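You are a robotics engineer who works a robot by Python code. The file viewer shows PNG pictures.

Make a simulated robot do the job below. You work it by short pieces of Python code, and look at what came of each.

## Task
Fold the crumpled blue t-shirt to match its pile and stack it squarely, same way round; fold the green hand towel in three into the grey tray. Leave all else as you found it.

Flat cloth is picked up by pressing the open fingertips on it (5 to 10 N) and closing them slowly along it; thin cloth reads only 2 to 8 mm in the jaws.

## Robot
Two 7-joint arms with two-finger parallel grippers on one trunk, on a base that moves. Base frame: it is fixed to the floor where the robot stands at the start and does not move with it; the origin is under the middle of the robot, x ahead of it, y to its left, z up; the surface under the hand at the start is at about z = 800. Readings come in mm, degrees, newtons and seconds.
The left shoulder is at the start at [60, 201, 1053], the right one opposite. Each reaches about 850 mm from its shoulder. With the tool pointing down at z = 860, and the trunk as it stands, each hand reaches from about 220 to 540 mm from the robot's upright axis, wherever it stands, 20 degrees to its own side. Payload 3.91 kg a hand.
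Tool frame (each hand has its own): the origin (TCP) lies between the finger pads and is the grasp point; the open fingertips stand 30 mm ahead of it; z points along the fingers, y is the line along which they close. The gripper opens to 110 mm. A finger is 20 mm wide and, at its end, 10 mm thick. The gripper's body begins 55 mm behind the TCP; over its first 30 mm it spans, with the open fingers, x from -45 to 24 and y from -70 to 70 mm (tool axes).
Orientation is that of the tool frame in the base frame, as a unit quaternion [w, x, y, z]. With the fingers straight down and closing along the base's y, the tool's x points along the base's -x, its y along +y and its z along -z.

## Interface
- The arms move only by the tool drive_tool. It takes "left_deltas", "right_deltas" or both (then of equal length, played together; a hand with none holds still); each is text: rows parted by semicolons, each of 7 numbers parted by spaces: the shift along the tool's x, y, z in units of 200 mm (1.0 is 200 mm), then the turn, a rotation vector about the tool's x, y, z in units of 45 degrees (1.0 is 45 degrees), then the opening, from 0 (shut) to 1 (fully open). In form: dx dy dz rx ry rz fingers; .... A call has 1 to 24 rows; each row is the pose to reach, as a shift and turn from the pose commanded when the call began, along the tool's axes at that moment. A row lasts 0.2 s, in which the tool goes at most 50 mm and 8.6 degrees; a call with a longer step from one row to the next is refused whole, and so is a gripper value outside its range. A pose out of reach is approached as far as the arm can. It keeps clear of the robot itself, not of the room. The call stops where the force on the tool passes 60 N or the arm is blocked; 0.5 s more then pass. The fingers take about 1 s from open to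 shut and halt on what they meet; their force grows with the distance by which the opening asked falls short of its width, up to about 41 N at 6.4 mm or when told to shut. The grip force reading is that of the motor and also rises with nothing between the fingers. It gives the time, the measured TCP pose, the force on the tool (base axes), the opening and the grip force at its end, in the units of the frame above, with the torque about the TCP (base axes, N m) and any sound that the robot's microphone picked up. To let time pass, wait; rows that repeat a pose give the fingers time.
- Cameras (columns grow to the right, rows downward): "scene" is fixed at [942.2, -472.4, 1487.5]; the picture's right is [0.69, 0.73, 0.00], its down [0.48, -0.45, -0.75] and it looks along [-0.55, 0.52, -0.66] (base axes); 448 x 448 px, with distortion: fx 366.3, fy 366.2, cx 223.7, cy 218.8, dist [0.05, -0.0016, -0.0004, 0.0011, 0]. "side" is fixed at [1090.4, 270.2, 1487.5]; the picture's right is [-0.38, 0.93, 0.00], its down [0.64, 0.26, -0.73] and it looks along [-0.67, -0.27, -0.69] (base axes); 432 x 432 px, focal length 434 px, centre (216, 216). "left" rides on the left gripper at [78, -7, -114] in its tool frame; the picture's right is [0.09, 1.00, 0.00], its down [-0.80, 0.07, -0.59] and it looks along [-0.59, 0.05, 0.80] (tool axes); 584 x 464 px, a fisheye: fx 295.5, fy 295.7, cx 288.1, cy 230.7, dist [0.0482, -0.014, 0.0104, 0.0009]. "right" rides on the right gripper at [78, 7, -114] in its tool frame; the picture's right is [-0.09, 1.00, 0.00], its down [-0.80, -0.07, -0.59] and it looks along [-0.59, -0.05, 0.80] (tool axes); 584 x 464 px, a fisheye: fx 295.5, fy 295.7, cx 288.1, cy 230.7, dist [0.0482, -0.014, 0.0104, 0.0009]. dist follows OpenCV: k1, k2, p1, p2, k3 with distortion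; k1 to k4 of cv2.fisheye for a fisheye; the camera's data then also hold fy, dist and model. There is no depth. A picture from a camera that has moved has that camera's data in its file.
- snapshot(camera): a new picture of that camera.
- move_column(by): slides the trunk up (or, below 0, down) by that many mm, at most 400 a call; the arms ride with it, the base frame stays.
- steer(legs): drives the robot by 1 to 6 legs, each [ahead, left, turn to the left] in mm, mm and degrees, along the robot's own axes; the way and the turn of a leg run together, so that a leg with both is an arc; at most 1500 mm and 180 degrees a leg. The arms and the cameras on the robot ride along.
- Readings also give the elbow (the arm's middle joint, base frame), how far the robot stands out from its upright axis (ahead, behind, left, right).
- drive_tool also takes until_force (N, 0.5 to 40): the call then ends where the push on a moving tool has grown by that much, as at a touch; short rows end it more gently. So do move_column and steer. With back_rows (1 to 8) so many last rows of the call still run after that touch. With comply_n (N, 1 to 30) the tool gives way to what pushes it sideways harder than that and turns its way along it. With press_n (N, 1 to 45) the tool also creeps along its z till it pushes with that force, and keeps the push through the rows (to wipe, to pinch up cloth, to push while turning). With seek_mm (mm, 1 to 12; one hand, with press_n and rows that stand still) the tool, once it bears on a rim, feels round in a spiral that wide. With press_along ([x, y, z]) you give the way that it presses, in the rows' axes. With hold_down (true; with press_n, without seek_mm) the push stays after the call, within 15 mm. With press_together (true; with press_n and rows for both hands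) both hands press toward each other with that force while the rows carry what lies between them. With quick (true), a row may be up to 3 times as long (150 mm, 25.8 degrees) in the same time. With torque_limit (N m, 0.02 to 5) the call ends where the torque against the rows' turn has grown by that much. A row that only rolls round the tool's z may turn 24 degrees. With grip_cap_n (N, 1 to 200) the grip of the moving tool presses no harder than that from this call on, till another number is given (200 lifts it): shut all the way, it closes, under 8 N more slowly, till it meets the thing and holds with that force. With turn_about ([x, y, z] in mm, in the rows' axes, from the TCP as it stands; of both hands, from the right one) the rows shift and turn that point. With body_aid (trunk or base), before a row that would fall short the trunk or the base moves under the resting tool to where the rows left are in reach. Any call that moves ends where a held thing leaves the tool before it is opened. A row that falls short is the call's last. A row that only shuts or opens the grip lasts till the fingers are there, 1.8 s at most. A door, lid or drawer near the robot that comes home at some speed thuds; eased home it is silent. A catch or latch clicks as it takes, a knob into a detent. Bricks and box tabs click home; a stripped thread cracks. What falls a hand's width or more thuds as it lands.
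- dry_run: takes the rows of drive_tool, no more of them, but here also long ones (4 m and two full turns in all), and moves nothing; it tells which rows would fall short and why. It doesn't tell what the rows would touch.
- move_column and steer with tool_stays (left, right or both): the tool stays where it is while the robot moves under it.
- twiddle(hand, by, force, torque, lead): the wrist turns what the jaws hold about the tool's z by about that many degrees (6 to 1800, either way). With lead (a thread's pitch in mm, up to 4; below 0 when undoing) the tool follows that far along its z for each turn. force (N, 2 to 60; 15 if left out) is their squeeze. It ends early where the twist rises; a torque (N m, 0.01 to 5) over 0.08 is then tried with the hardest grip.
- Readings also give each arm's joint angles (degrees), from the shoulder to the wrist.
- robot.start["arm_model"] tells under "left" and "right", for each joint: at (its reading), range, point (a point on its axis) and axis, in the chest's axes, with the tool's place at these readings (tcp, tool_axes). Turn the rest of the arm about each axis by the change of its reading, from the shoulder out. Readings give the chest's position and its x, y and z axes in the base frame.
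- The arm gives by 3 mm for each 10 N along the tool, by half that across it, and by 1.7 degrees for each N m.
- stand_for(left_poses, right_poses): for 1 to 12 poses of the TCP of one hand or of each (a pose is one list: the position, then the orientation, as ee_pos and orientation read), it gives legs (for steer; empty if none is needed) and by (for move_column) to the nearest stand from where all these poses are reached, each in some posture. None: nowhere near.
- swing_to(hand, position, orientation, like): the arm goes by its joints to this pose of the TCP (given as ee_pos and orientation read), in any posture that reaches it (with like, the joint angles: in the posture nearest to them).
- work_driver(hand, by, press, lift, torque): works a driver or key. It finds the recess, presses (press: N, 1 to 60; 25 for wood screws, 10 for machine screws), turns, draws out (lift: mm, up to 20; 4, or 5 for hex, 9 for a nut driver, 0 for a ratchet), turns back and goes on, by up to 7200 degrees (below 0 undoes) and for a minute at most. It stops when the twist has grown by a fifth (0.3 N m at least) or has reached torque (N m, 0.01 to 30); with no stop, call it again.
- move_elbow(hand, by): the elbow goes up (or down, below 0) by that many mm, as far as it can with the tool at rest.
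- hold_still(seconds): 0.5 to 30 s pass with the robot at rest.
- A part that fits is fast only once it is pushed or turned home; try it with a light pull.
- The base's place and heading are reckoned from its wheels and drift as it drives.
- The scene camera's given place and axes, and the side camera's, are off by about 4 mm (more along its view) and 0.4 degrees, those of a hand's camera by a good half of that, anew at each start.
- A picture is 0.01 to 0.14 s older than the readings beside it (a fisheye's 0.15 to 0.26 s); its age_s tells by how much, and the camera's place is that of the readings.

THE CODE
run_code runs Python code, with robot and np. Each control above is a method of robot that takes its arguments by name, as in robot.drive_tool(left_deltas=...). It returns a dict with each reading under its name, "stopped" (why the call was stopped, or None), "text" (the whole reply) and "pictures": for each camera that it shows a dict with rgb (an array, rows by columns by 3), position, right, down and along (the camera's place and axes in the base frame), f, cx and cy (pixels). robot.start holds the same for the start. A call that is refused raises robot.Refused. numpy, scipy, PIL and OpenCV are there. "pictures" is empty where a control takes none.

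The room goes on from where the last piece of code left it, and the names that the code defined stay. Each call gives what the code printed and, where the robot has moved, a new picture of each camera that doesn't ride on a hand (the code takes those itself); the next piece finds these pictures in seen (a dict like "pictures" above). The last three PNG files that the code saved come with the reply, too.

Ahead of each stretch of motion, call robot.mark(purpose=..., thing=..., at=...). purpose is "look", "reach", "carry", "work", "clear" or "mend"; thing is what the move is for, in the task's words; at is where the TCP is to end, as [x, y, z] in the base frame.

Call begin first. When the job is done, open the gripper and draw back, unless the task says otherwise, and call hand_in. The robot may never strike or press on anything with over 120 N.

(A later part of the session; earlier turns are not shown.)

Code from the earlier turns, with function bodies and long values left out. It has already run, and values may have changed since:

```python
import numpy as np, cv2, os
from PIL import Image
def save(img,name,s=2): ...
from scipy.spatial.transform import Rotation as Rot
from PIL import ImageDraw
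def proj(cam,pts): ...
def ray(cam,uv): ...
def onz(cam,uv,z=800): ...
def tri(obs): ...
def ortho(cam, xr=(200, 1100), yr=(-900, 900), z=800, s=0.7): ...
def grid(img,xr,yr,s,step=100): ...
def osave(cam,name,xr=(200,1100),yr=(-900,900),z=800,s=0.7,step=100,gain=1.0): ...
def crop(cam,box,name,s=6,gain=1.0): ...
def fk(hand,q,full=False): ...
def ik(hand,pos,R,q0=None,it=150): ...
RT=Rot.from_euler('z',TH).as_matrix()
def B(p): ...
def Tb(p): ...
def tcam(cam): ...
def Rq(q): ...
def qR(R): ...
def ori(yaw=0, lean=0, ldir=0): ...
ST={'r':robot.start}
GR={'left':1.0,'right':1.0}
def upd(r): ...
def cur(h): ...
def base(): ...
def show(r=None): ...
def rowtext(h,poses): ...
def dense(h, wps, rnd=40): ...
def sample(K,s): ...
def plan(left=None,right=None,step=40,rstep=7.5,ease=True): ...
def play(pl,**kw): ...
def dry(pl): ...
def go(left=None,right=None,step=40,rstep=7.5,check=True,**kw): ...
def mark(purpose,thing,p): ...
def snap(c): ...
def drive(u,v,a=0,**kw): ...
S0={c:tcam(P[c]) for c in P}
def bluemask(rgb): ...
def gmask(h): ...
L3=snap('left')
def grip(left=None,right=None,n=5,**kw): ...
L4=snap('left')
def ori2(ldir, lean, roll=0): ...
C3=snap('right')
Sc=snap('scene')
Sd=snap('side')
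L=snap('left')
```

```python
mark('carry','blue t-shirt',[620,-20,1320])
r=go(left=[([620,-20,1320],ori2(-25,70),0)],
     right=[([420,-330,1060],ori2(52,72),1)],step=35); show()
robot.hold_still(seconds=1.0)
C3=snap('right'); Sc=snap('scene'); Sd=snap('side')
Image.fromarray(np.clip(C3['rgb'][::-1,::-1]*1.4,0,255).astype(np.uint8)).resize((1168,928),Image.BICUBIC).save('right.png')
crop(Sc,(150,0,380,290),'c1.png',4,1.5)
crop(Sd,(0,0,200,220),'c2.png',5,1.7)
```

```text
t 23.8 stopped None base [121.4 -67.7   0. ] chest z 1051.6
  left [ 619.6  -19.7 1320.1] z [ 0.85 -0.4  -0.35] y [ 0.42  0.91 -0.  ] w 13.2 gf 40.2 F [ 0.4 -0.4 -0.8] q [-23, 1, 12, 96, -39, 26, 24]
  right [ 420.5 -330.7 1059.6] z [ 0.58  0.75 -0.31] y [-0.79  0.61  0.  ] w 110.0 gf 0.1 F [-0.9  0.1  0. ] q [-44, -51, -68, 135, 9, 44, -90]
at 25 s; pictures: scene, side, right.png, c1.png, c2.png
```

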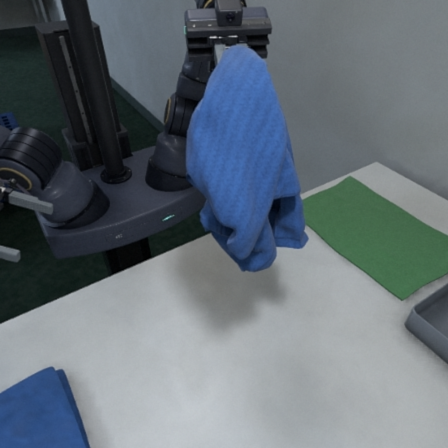

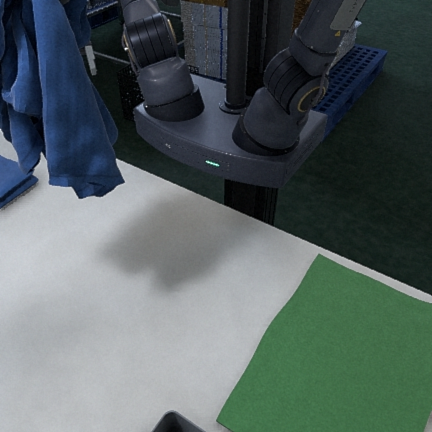

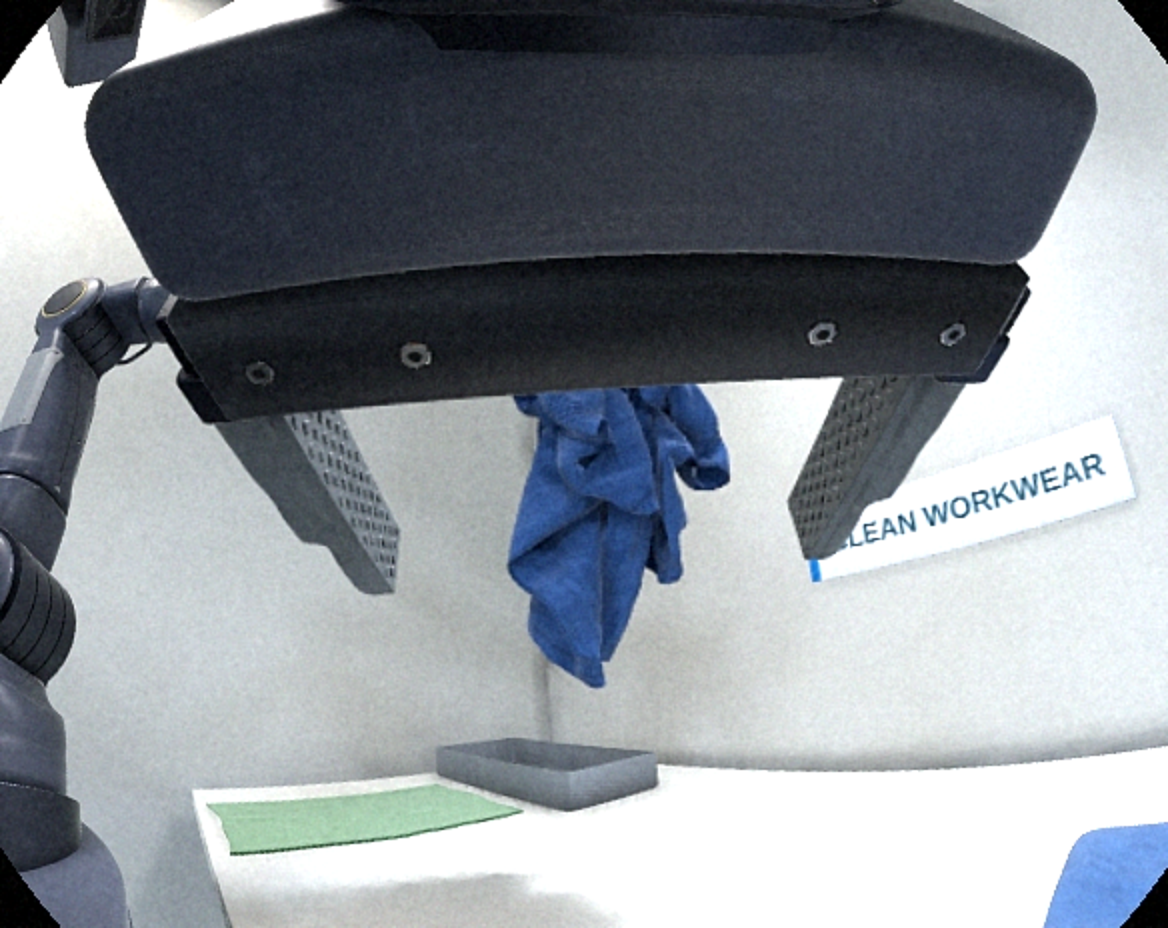

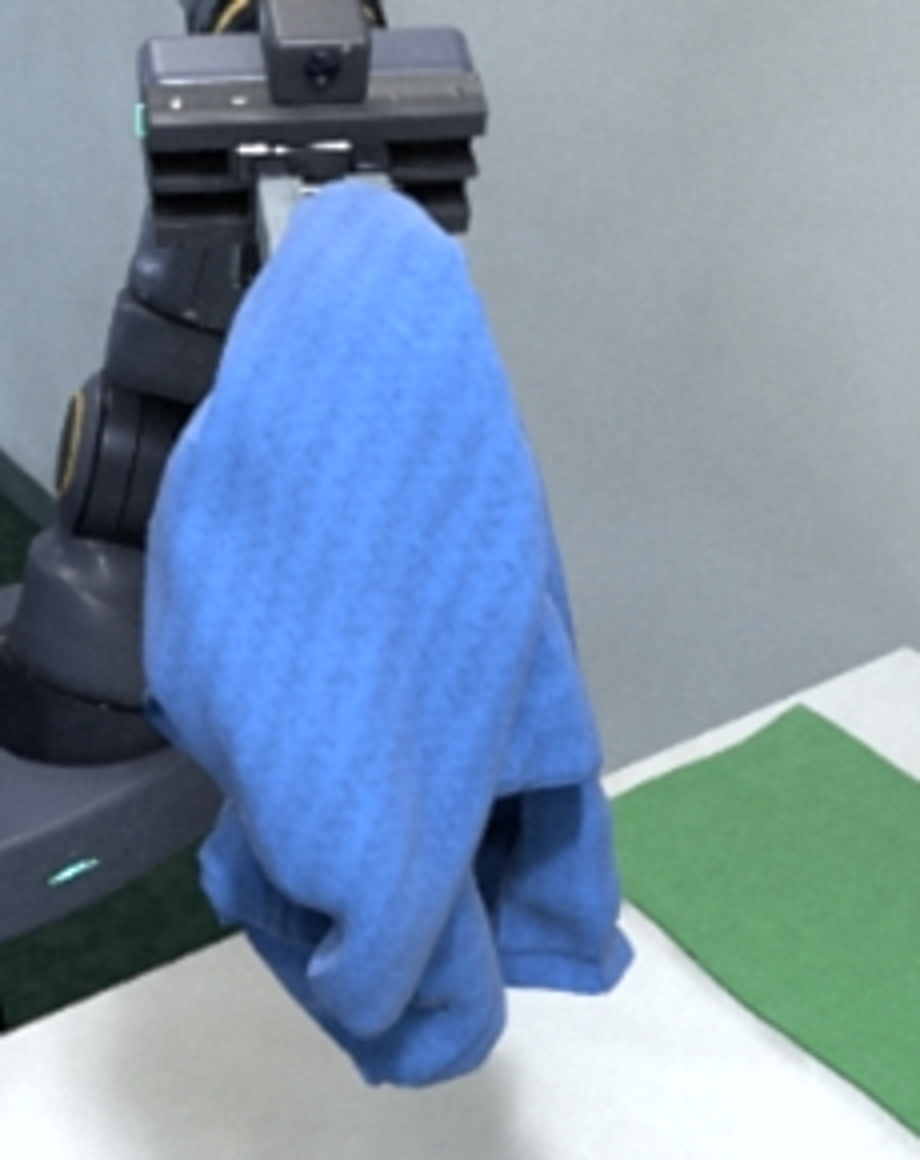

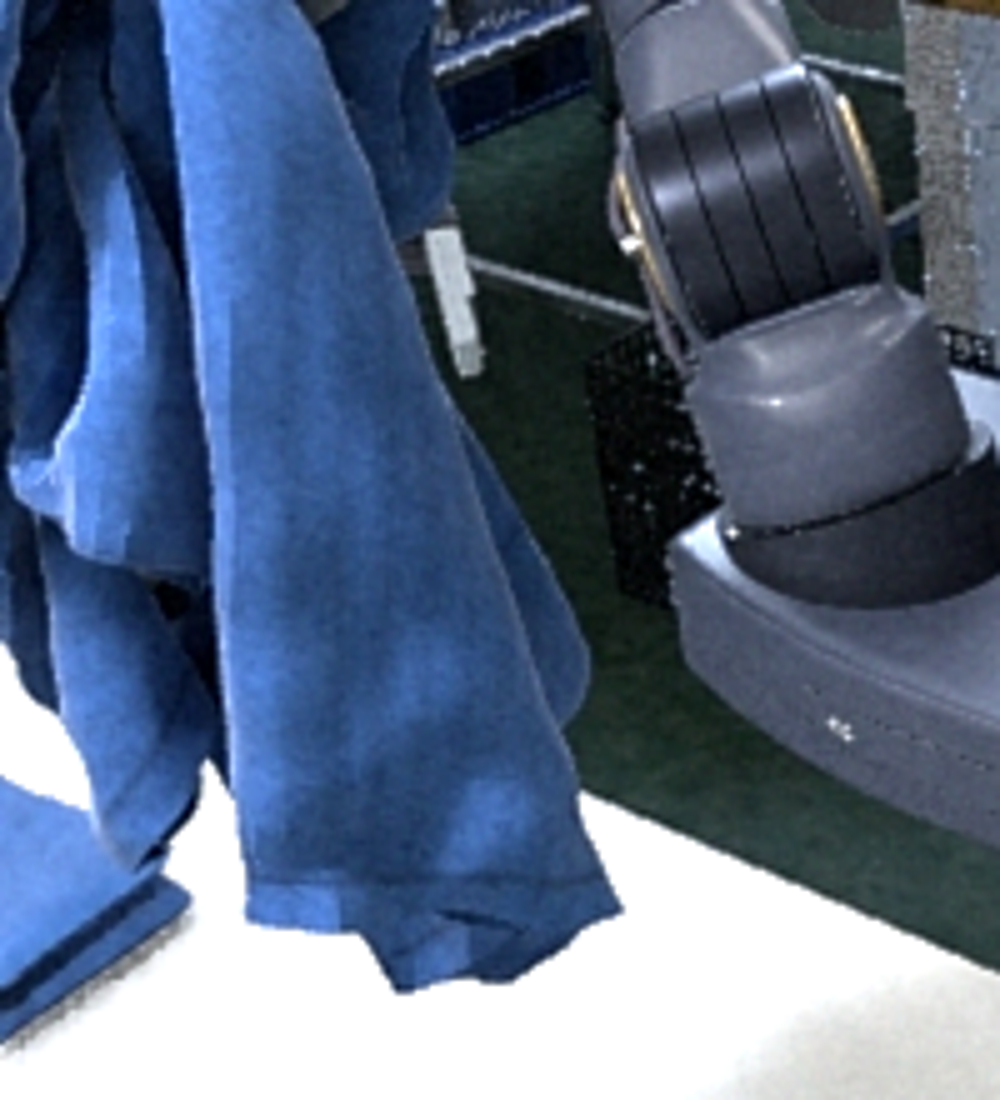

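```python
def fl(x,y,s=2): return (583.5-x/s,463.5-y/s)
for nm,c in [('tipA',fl(602,686)),('tipB',fl(672,582)),('bulge',fl(510,568)),('sleeve',fl(718,487)),('l',fl(530,632))]:
    for sd in [(28,173),(80,198),(124,182),(50,184),(117,136),(14,110)]:
        p,e=tri([(C3,c),(Sd,sd)])
        if e[0]<10: print(nm,sd,p.round(0),e,proj(Sc,p).round(0))
print(tri([(Sc,(307,241)),(Sd,(124,182))]),tri([(Sc,(307,241)),(Sd,(50,184))]))
im=np.clip(C3['rgb'][::-1,::-1]*1.9,0,255).astype(np.uint8)[180:360,230:390]
Image.fromarray(im).resize((960,1080),Image.BICUBIC).save('c1.png')
```

```text
tipA (80, 198) [673. -32. 997.] [2.3, 2.3] [243. 270.]
tipB (28, 173) [ 737.  -60. 1082.] [3.8, 3.8] [254. 267.]
bulge (117, 136) [ 616.   19. 1108.] [1.1, 1.1] [250. 193.]
l (124, 182) [ 652.   51. 1052.] [3.8, 3.8] [275. 222.]
(array([ 691.03742861,   74.58492415, 1060.94847273]), [27.0, 27.0]) (array([ 754.18927561,   21.94663222, 1106.68238951]), [0.3, 0.3])
at 25 s; pictures: c1.png
```

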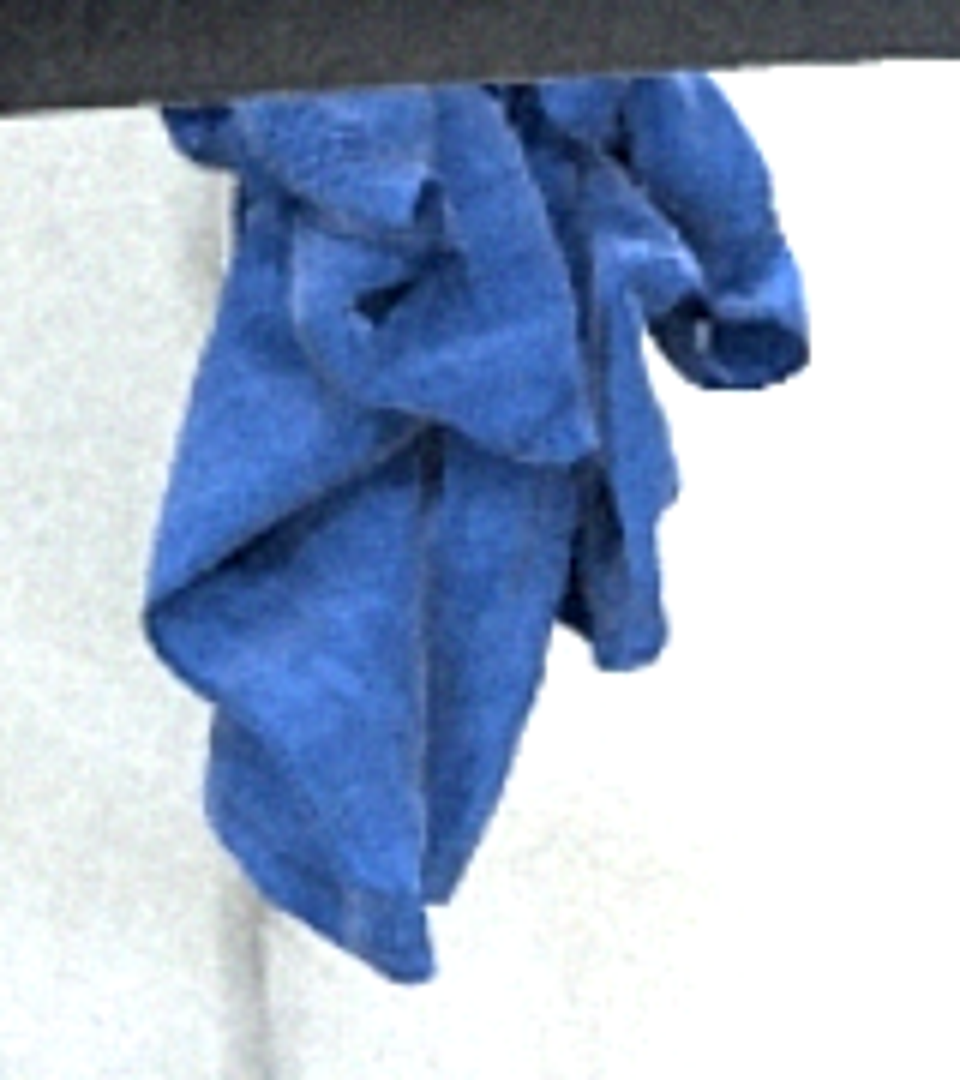

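```python
mark('reach','blue t-shirt',[672,-22,1020])
Rg=ori2(75,78)
tgt=np.array([672,-24,1020.])
r=go(right=[(tgt-110*Rg[:,2],Rg,0.8)],step=40); show()
C4=snap('right'); Sc=snap('scene'); Sd=snap('side')
def hview(cam,name,box=None,s=2,gain=1.5,pts=[]):
    a=np.clip(cam['rgb'][::-1,::-1]*gain,0,255).astype(np.uint8); box=box or (0,0,584,464)
    im=Image.fromarray(a).crop(box); im=im.resize((int(im.width*s),int(im.height*s)),Image.BICUBIC); d=ImageDraw.Draw(im)
    for p in pts:
        uv=proj(cam,np.array(p,float)); x=(583.5-uv[0]-box[0])*s; y=(463.5-uv[1]-box[1])*s; d.ellipse([x-4,y-4,x+4,y+4],outline=(255,0,0))
    im.save(name)
hview(C4,'right.png',(140,170,450,420),3.6,1.8,pts=[[673,-32,997],tgt])
crop(Sd,(0,40,200,240),'c2.png',5,1.7)
```

```text
t 27.4 stopped None base [121.4 -67.7   0. ] chest z 1052.1
  left [ 620.1  -19.5 1319.9] z [ 0.85 -0.4  -0.35] y [ 0.42  0.91 -0.  ] w 13.2 gf 40.8 F [ 0.4 -0.1 -1.2] q [-23, 1, 12, 97, -39, 26, 24]
  right [ 645.1 -128.  1043.1] z [ 0.25  0.94 -0.21] y [-0.97  0.26 -0.  ] w 89.0 gf 0.0 F [-0.4 -0.1  0.4] q [-130, -62, -107, 102, -2, 30, -82]
at 28 s; pictures: scene, side, right.png, c2.png
```

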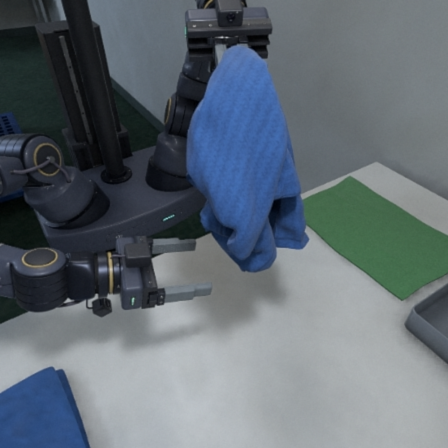

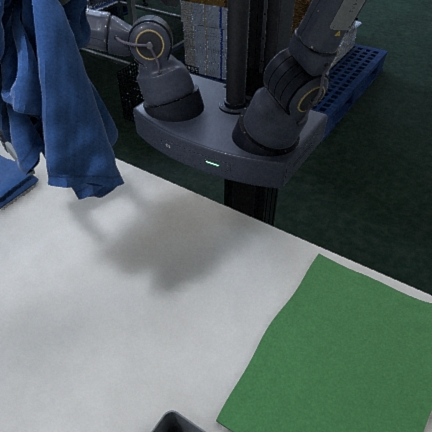

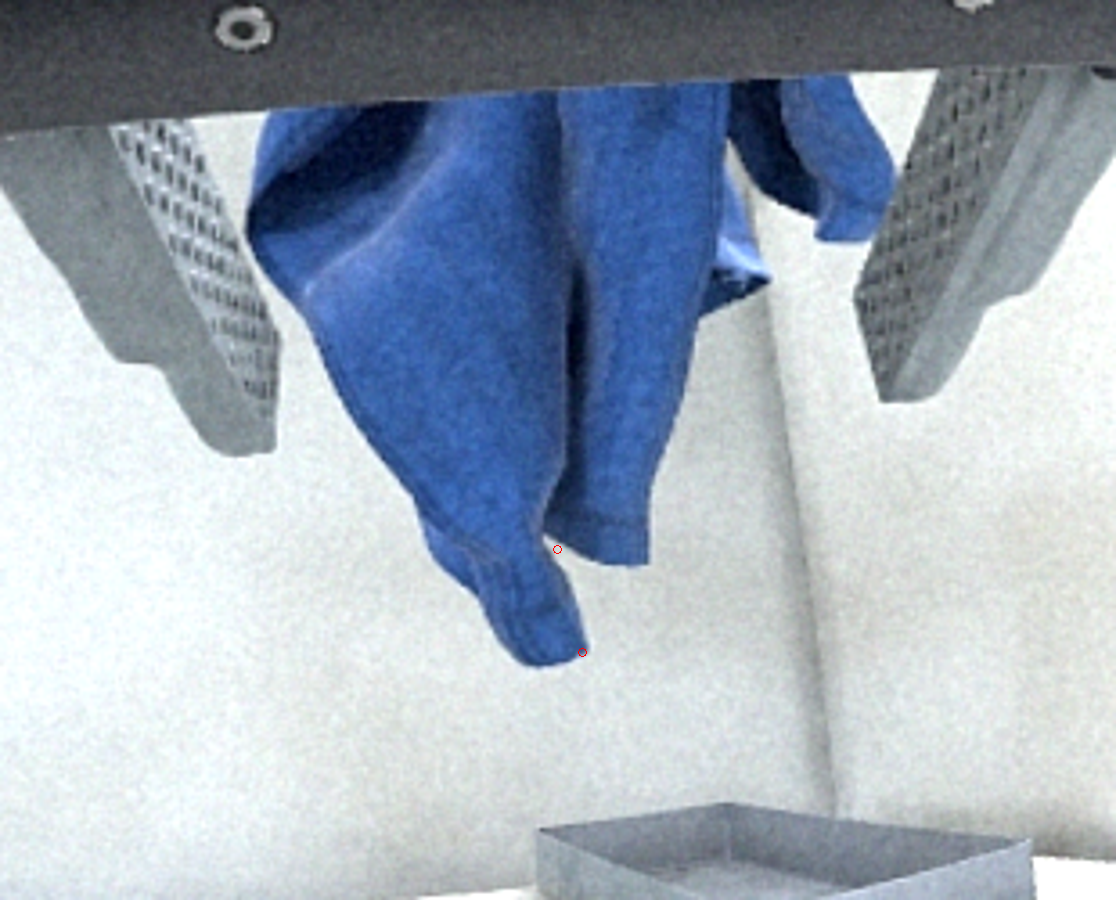

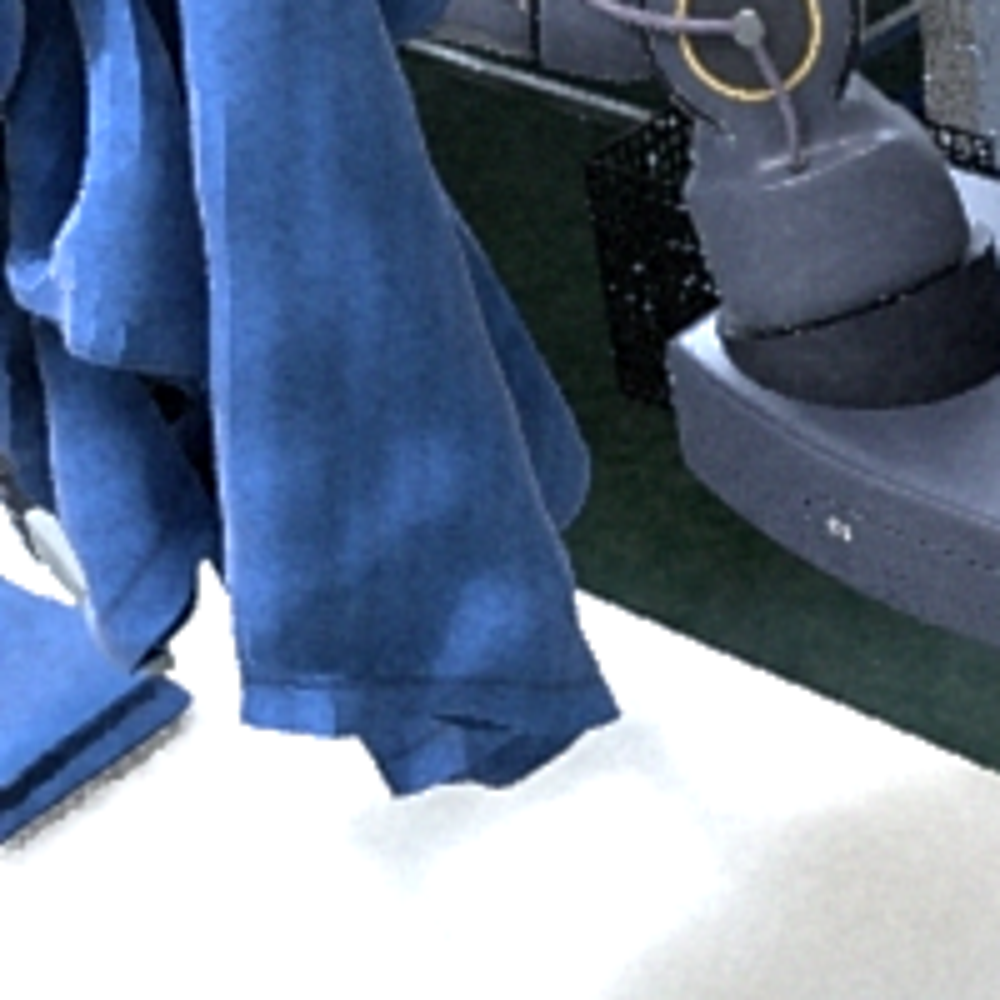

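```python
def fb(x,y,box,s): return (583.5-(box[0]+x/s),463.5-(box[1]+y/s))
print('A',tri([(C3,fb(415,983,(230,180),6)),(C4,fb(545,665,(140,170),3.6))]))
print('second',tri([(C3,fb(442,903,(230,180),6)),(C4,fb(645,565,(140,170),3.6))]))
print('elbow',Tb(ST['r']['right_elbow']))
tgt=np.array([666,-28,1012.])
r=go(right=[(tgt,Rg,0.6)],step=30); show()
C5=snap('right')
hview(C5,'right.png',(140,170,450,420),3,1.8,pts=[tgt])
```

```text
A (array([664.28615909, -34.39452694, 995.38169151]), [0.4, 0.4])
second (array([ 697.13303874,  -10.9463808 , 1017.31295108]), [0.5, 0.5])
elbow [ 375.29719855 -542.75686339 1123.        ]
Traceback (most recent call last):
  File "code15", line 7, in <module>
    r=go(right=[(tgt,Rg,0.6)],step=30); show()
  File "code5", line 71, in go
    if 'every row is in reach' not in t or 'short' in t: raise RuntimeError('dry: '+t)
                                                         ^^^^^^^^^^^^^^^^^^^^^^^^^^^^^
RuntimeError: dry: right hand would fall short: row 2, 3, 4, 5 (row 2: joint 1, 2 at its end (1 is at the shoulder); short by 18.0 mm and 0.0 degrees; another posture of the arm reaches the last pose; with body_aid the robot looks for a place from which the rows are in reach)
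at 28 s; pictures: scene, side
```

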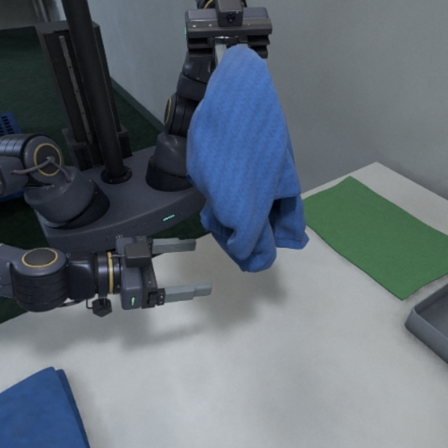

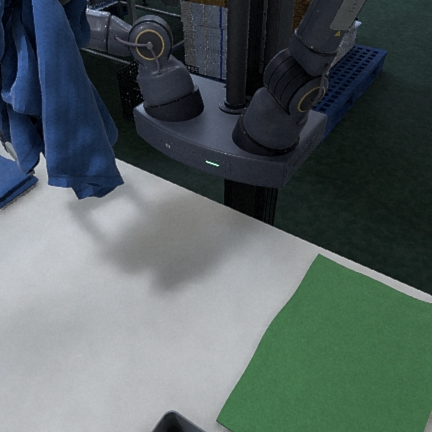

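```python
def tdry(left=None,right=None): print(dry(plan(left,right)))
tdry(right=[([620,-150,1250],ori2(55,80)),([600,-150,1550],ori2(30,90))])
tdry(right=[([600,-180,1200],ori2(40,70)),([600,-150,1400],ori2(30,80)),([560,-150,1650],ori2(30,100))])
tdry(right=[([620,-150,1250],ori2(55,80)),([560,-120,1660],ori2(40,105))])
def chest():
    r=ST['r']; return Tb(r['chest position']),RT.T@np.array(r['chest axes']).T
def ikT(h,p,R,q0=None):
    c,A=chest(); return ik(h,A.T@(np.asarray(p,float)-c),A.T@R,q0)
for q0 in [ST['r']['right_joint angles'],None,[50,62,73,102,-2,30,-82]]:
    q,e=ikT('right',tgt,Rg,q0); print(q.round(0),e)
```

```text
every row is in reach
every row is in reach
every row is in reach
[-128.  -83.  -98.   99.  -58.   26.  -39.] 116.4762683285204
[ 38.  80.  77.  97. -45.  23. -49.] 0.2762547244498332
[ 34.  69.  65.  97.  -4.  18. -81.] 0.03809360283157128
at 28 s; pictures: scene, side
```

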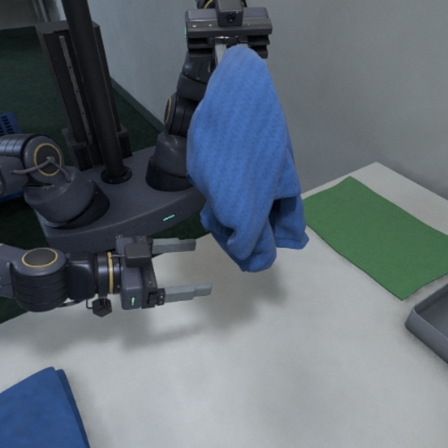

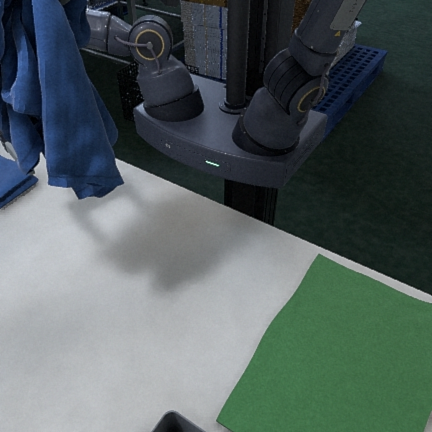

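```python
pl_,Rl=cur('left'); pr_,Rr=cur('right')
d=pr_-np.array([664,-30,1014.])
mark('carry','blue t-shirt',pl_+d)
r=go(left=[(pl_+d,Rl,0)],right=[(pr_,Rr,0.6)],step=18); show()
C5=snap('right')
hview(C5,'right.png',(140,170,450,420),3,1.8,pts=[pr_])
```

```text
t 30.3 stopped None base [121.4 -67.7   0. ] chest z 1052.1
  left [ 601.2 -118.  1348.9] z [ 0.85 -0.4  -0.34] y [ 0.42  0.91 -0.  ] w 13.2 gf 40.2 F [ 0.2 -0.2 -1.2] q [-36, 11, 16, 87, -58, 39, 46]
  right [ 645.5 -128.1 1043.3] z [ 0.25  0.94 -0.21] y [-0.97  0.26 -0.  ] w 65.0 gf 0.2 F [-0.3 -0.1  0.2] q [-130, -62, -107, 102, -2, 29, -82]
at 31 s; pictures: scene, side, right.png
```

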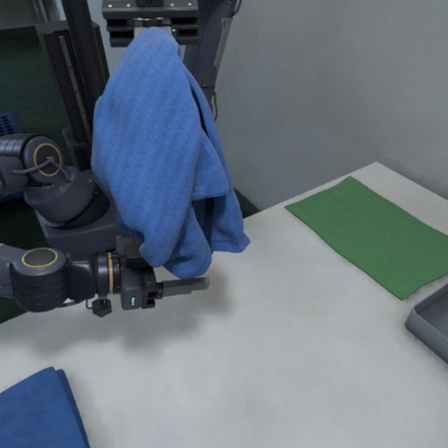

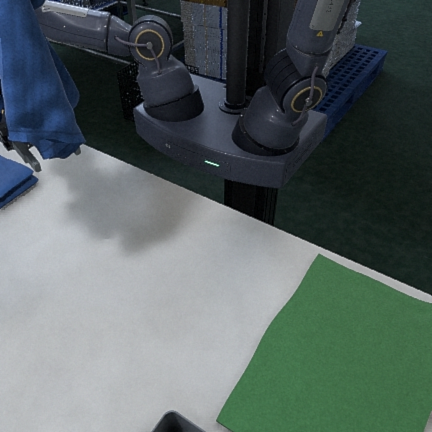

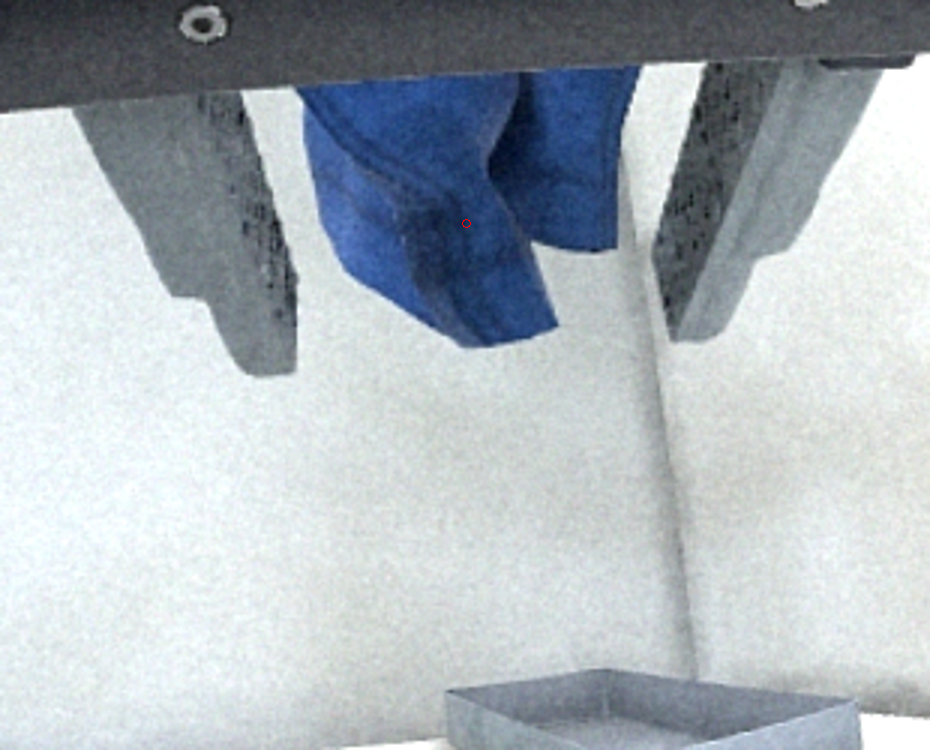

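```python
mark('reach','blue t-shirt',pr_)
p,R=cur('right')
r=play({'right':[(p-8*R[:,2],R,g) for g in [0.5,0.35,0.2,0.05,0,0]]}); show()
C5=snap('right')
hview(C5,'right.png',(140,170,450,420),3,1.8)
```

```text
t 39.1 stopped None base [121.4 -67.7   0. ] chest z 1052.1
  left [ 601.2 -118.  1348.9] z [ 0.85 -0.4  -0.35] y [ 0.42  0.91 -0.  ] w 13.2 gf 39.9 F [ 0.3 -0.  -1. ] q [-36, 11, 16, 87, -58, 39, 46]
  right [ 643.1 -135.3 1045.3] z [ 0.25  0.94 -0.21] y [-0.97  0.26 -0.  ] w 3.8 gf 13.8 F [-0.4 -0.1 -0.1] q [-128, -61, -106, 102, -2, 30, -82]
at 39 s; pictures: scene, side, right.png
```

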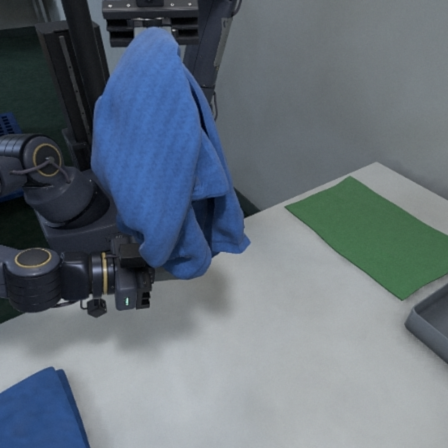

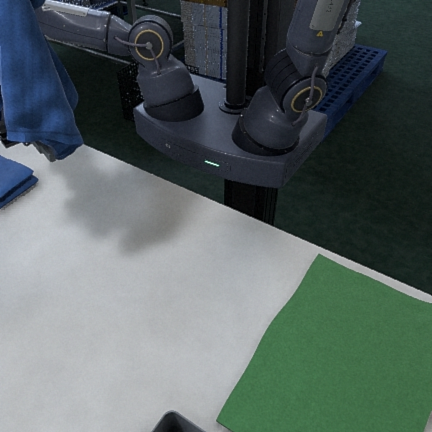

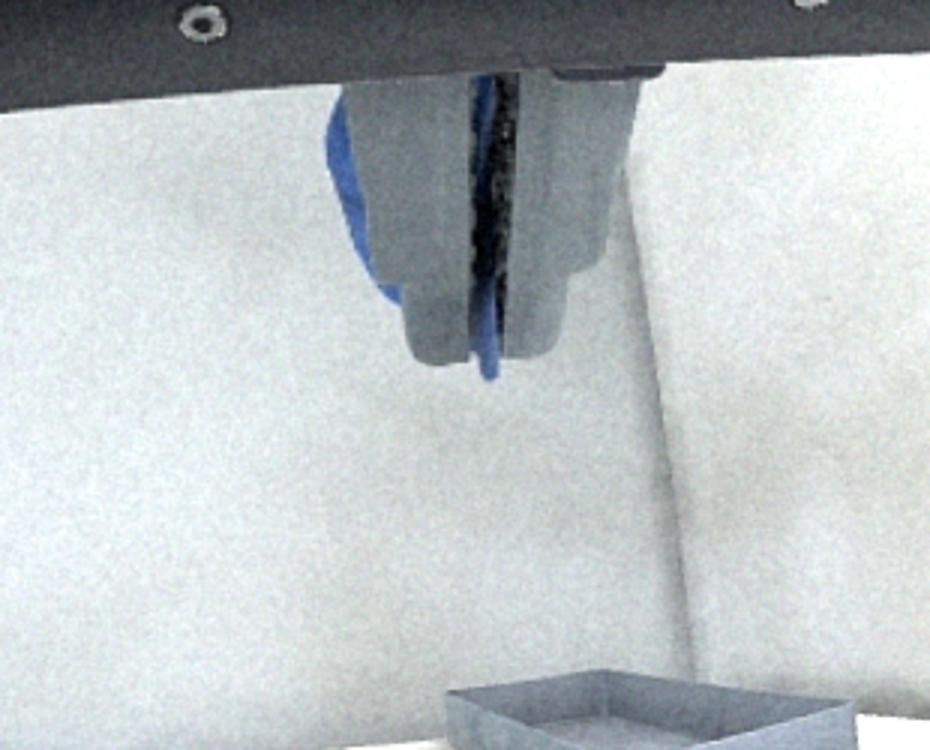

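```python
mark('work','blue t-shirt',[600,-110,1620])
r=go(right=[([625,-190,1170],ori2(62,78),0),([610,-170,1350],ori2(50,80),0),([605,-130,1490],ori2(42,85),0)],
     left=[([620,0,1320],ori2(-28,62),0),([630,70,1300],ori2(-32,55),0),([630,60,1300],ori2(-35,45),0)],step=40); show()
r=go(right=[([605,-125,1510],ori2(42,86),0),([600,-110,1620],ori2(40,95),0)],
     left=[([625,70,1305],ori2(-35,45),1),([480,240,1250],ori2(-55,75),1)],step=40); show()
robot.hold_still(seconds=1.0)
L5=snap('left'); Sc=snap('scene'); Sd=snap('side')
hview(L5,'left.png',None,2,1.5)
```

```text
t 42.2 stopped None base [121.4 -67.7   0. ] chest z 1052.3
  left [ 628.5   59.7 1302.8] z [ 0.58 -0.42 -0.7 ] y [ 0.57  0.82 -0.01] w 13.3 gf 41.7 F [-0.2 -3.   5.8] q [-13, 6, 9, 77, -6, 60, -19]
  right [ 603.1 -126.6 1488.6] z [ 0.74  0.66 -0.09] y [-0.67  0.74 -0.  ] w 4.1 gf 14.9 F [-0.1  2.6 -7. ] q [-98, 6, -74, 72, 27, 37, -37]
t 46.4 stopped None base [121.4 -67.7   0. ] chest z 1052.1
  left [ 480.7  240.  1248.7] z [ 0.56 -0.79 -0.27] y [0.82 0.58 0.01] w 109.8 gf 0.0 F [0.3 0.1 0.2] q [-1, -14, -34, 102, 50, 83, -99]
  right [ 599.7 -112.1 1620.9] z [0.76 0.64 0.09] y [-0.64  0.77  0.  ] w 3.9 gf 14.5 F [-0.5 -0.1 -1.1] q [-74, 20, -66, 42, 45, 47, -32]
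at 50 s; pictures: scene, side, left.png
```

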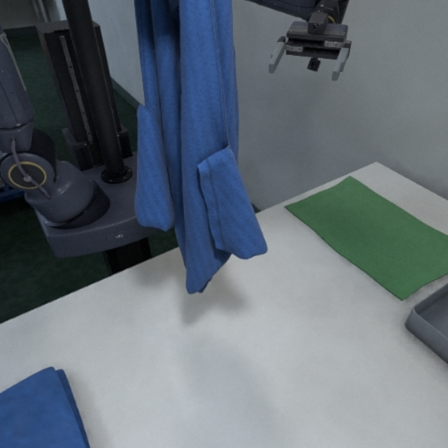

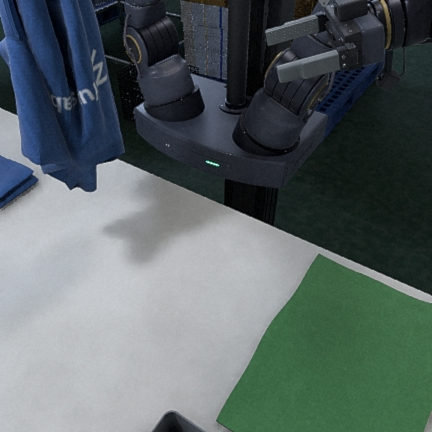

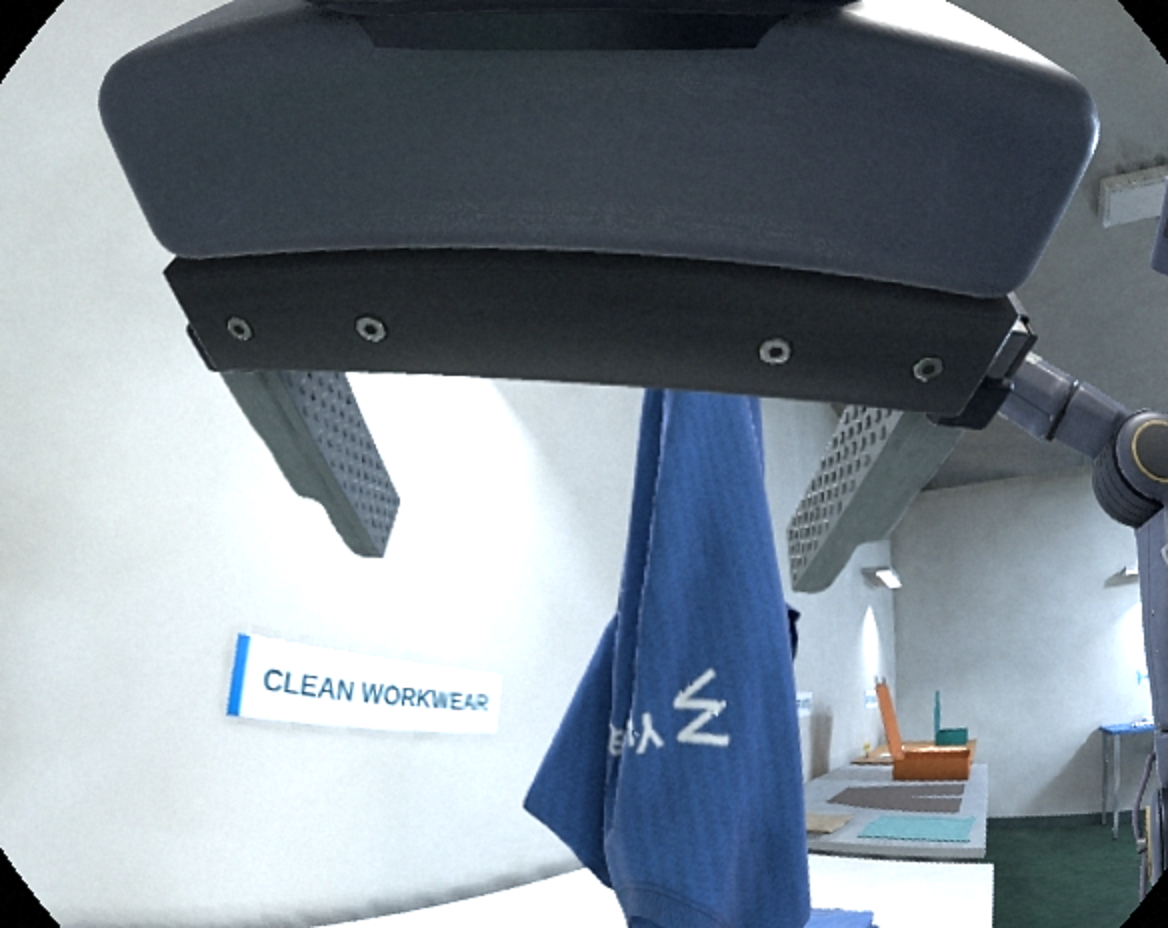

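```python
crop(Sc,(110,0,290,300),'c1.png',4,1.6)
crop(Sd,(0,0,160,210),'c2.png',5.5,1.8)
hview(L5,'c3.png',(240,180,440,464),4,1.8)
```

```text
at 50 s; pictures: c1.png, c2.png, c3.png
```

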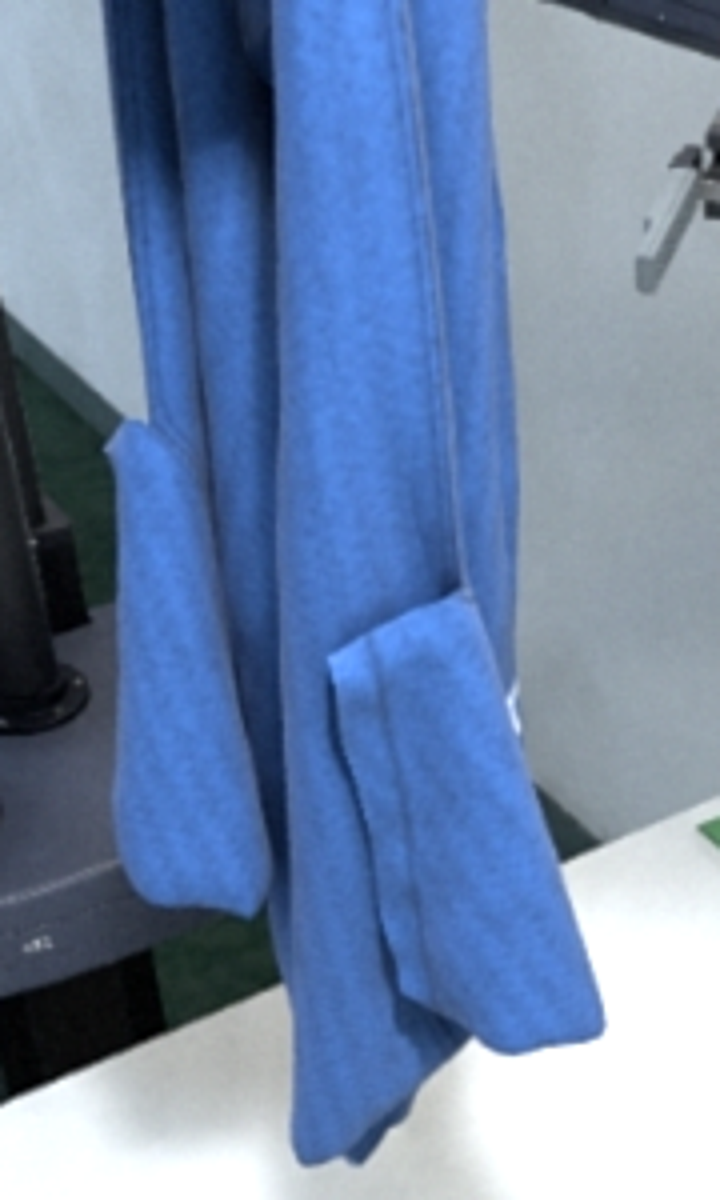

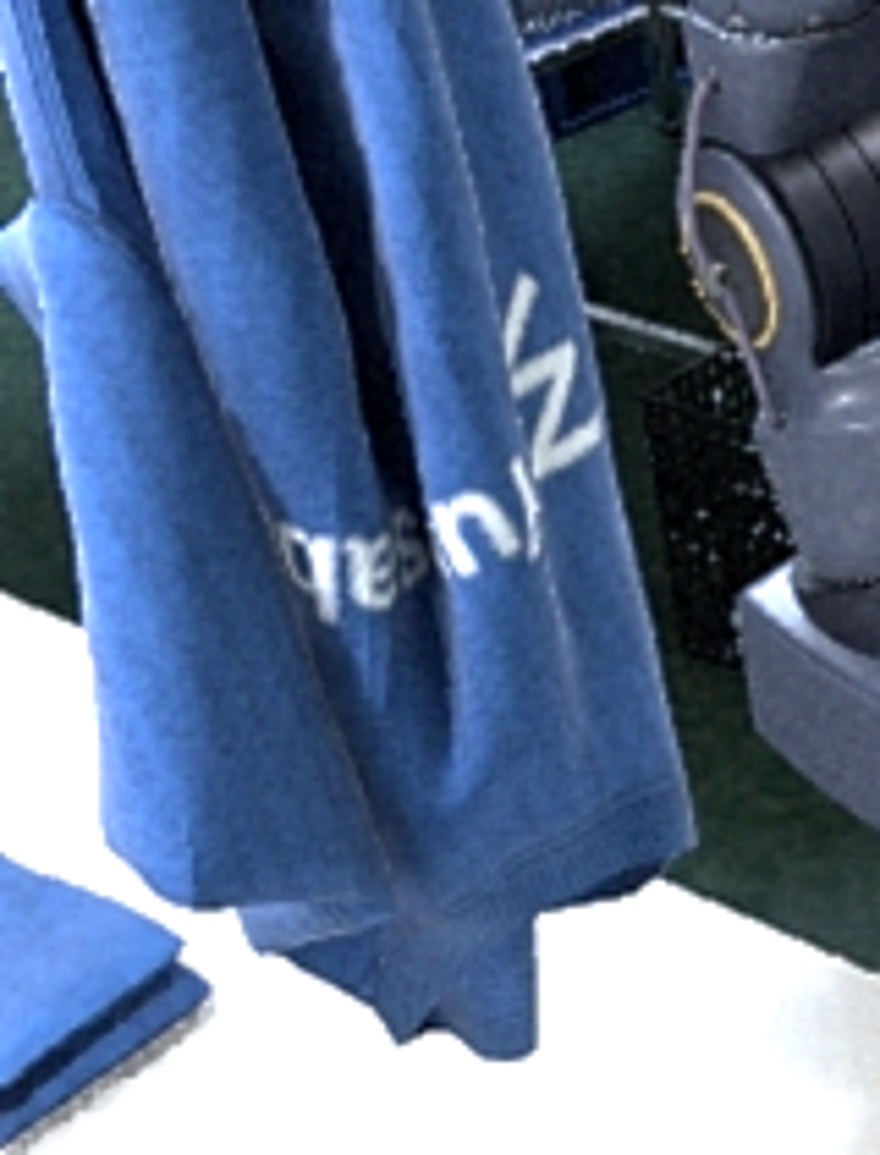

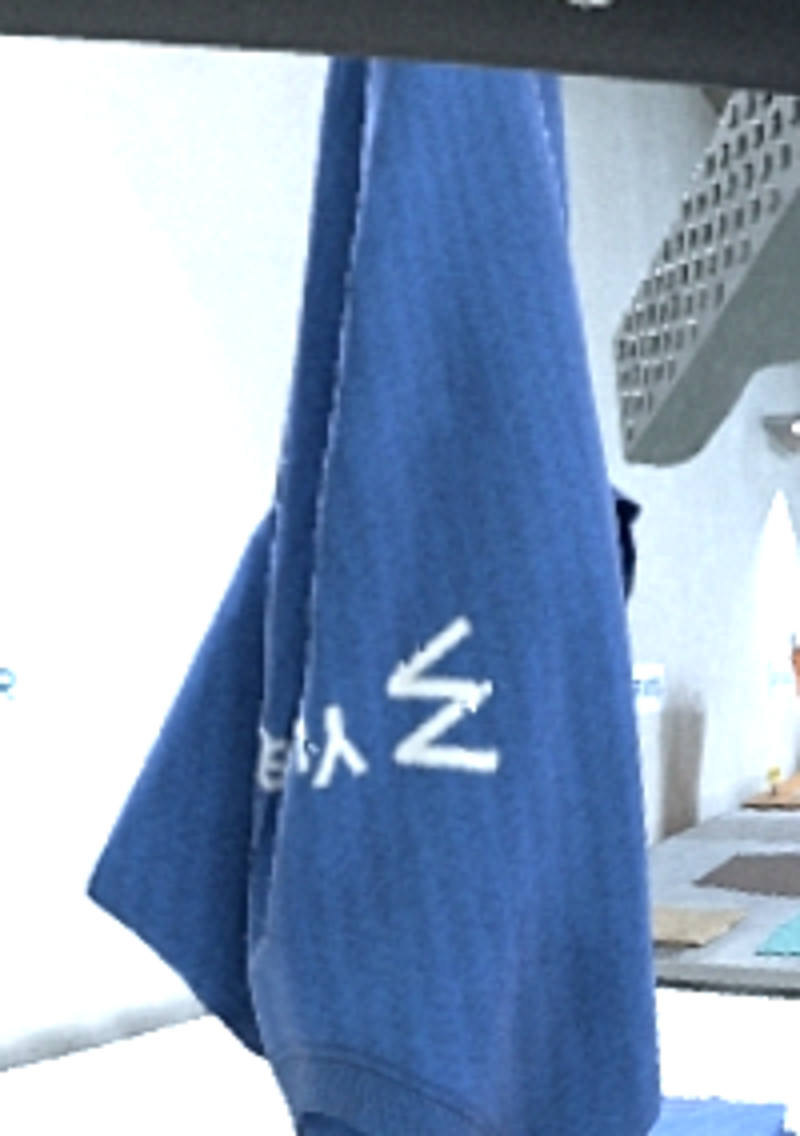

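```python
print('far shoulder',tri([(Sc,(261+0,257)),(Sd,(19,152)),(L5,fb(90,890,(240,180),4))]))
print('far shoulder b',tri([(Sd,(19,152)),(L5,fb(90,890,(240,180),4))]), proj(Sc,tri([(Sd,(19,152)),(L5,fb(90,890,(240,180),4))])[0]))
print('far armpit',tri([(Sc,(110+465/4,592/4)),(Sd,(35/5.5,205/5.5))]))
print('near sleeve top',tri([(Sc,(110+110/4,440/4)),(L5,fb(638,510,(240,180),4))]))
print('bottom',tri([(Sc,(110+305/4,1160/4)),(Sd,(400/5.5,1043/5.5))]),tri([(Sc,(110+355/4,1163/4)),(Sd,(510/5.5,1058/5.5))]))
print('W top',tri([(Sd,(527/5.5,277/5.5)),(L5,fb(465,622,(240,180),4))]))
for uv in [(373,171),(400,105),(440,5)]: print('skirting',onz(S0['left'],uv,0).round(0))
print(onz(S0['scene'],(215,182),0),onz(S0['scene'],(245,213),0))
```

```text
far shoulder (array([ 741.96410653,  -52.01510529, 1105.97103382]), [1.9, 16.0, 15.4])
far shoulder b (array([ 741.3260057 ,  -49.53008647, 1107.47689841]), [15.6, 15.6]) [262.78783583 254.07519854]
far armpit (array([ 687.15671337,  -77.82887235, 1263.22738732]), [2.3, 2.3])
near sleeve top (array([ 546.65763184, -131.00232496, 1266.24469387]), [0.7, 0.7])
bottom (array([ 623.83082591, -120.37348053,  943.69869324]), [2.8, 2.8]) (array([610.35634902, -92.93849703, 925.76441492]), [9.4, 9.4])
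W top (array([ 577.52579699,  -34.05552484, 1218.02993024]), [1.6, 1.6])
skirting [642. 809.   0.]
skirting [331. 800.   0.]
skirting [-106.  799.    0.]
[-779.98655196  785.26217349    0.        ] [-393.88767698  769.14974689    0.        ]
at 50 s; pictures: none, as the robot has not moved
```

```python
mark('work','blue t-shirt',[510,-130,1550])
W_r=[([560,-130,1590],ori2(5,85),0),([510,-130,1550],ori2(-45,75),0)]
W_l=[([470,240,1200],ori2(-45,50),1),([470,220,1150],ori(0,25,-70),1)]
print(dry(plan(W_l,W_r)))
r=go(left=W_l,right=W_r,rstep=6); show()
robot.hold_still(seconds=1.0)
Sc=snap('scene'); Sd=snap('side'); L=snap('left')
crop(Sc,(60,0,300,300),'c1.png',3.5,1.6)
crop(Sd,(0,0,220,220),'c2.png',4,1.8)
hview(L,'left.png',None,1.6,1.4)
```

```text
every row is in reach
t 56.2 stopped None base [121.4 -67.7   0. ] chest z 1052.7
  left [ 469.4  219.6 1150. ] z [ 0.14 -0.4  -0.91] y [ 0.03  0.92 -0.4 ] w 109.8 gf 0.0 F [0.2 0.  0.2] q [14, -8, 1, 100, 6, 81, -16]
  right [ 509.8 -132.3 1550.8] z [ 0.68 -0.68 -0.26] y [ 0.71  0.7  -0.  ] w 3.9 gf 14.0 F [-0.3 -0.3 -1.5] q [-75, 52, -117, 13, 6, 102, 32]
at 58 s; pictures: scene, side, c1.png, c2.png, left.png
```

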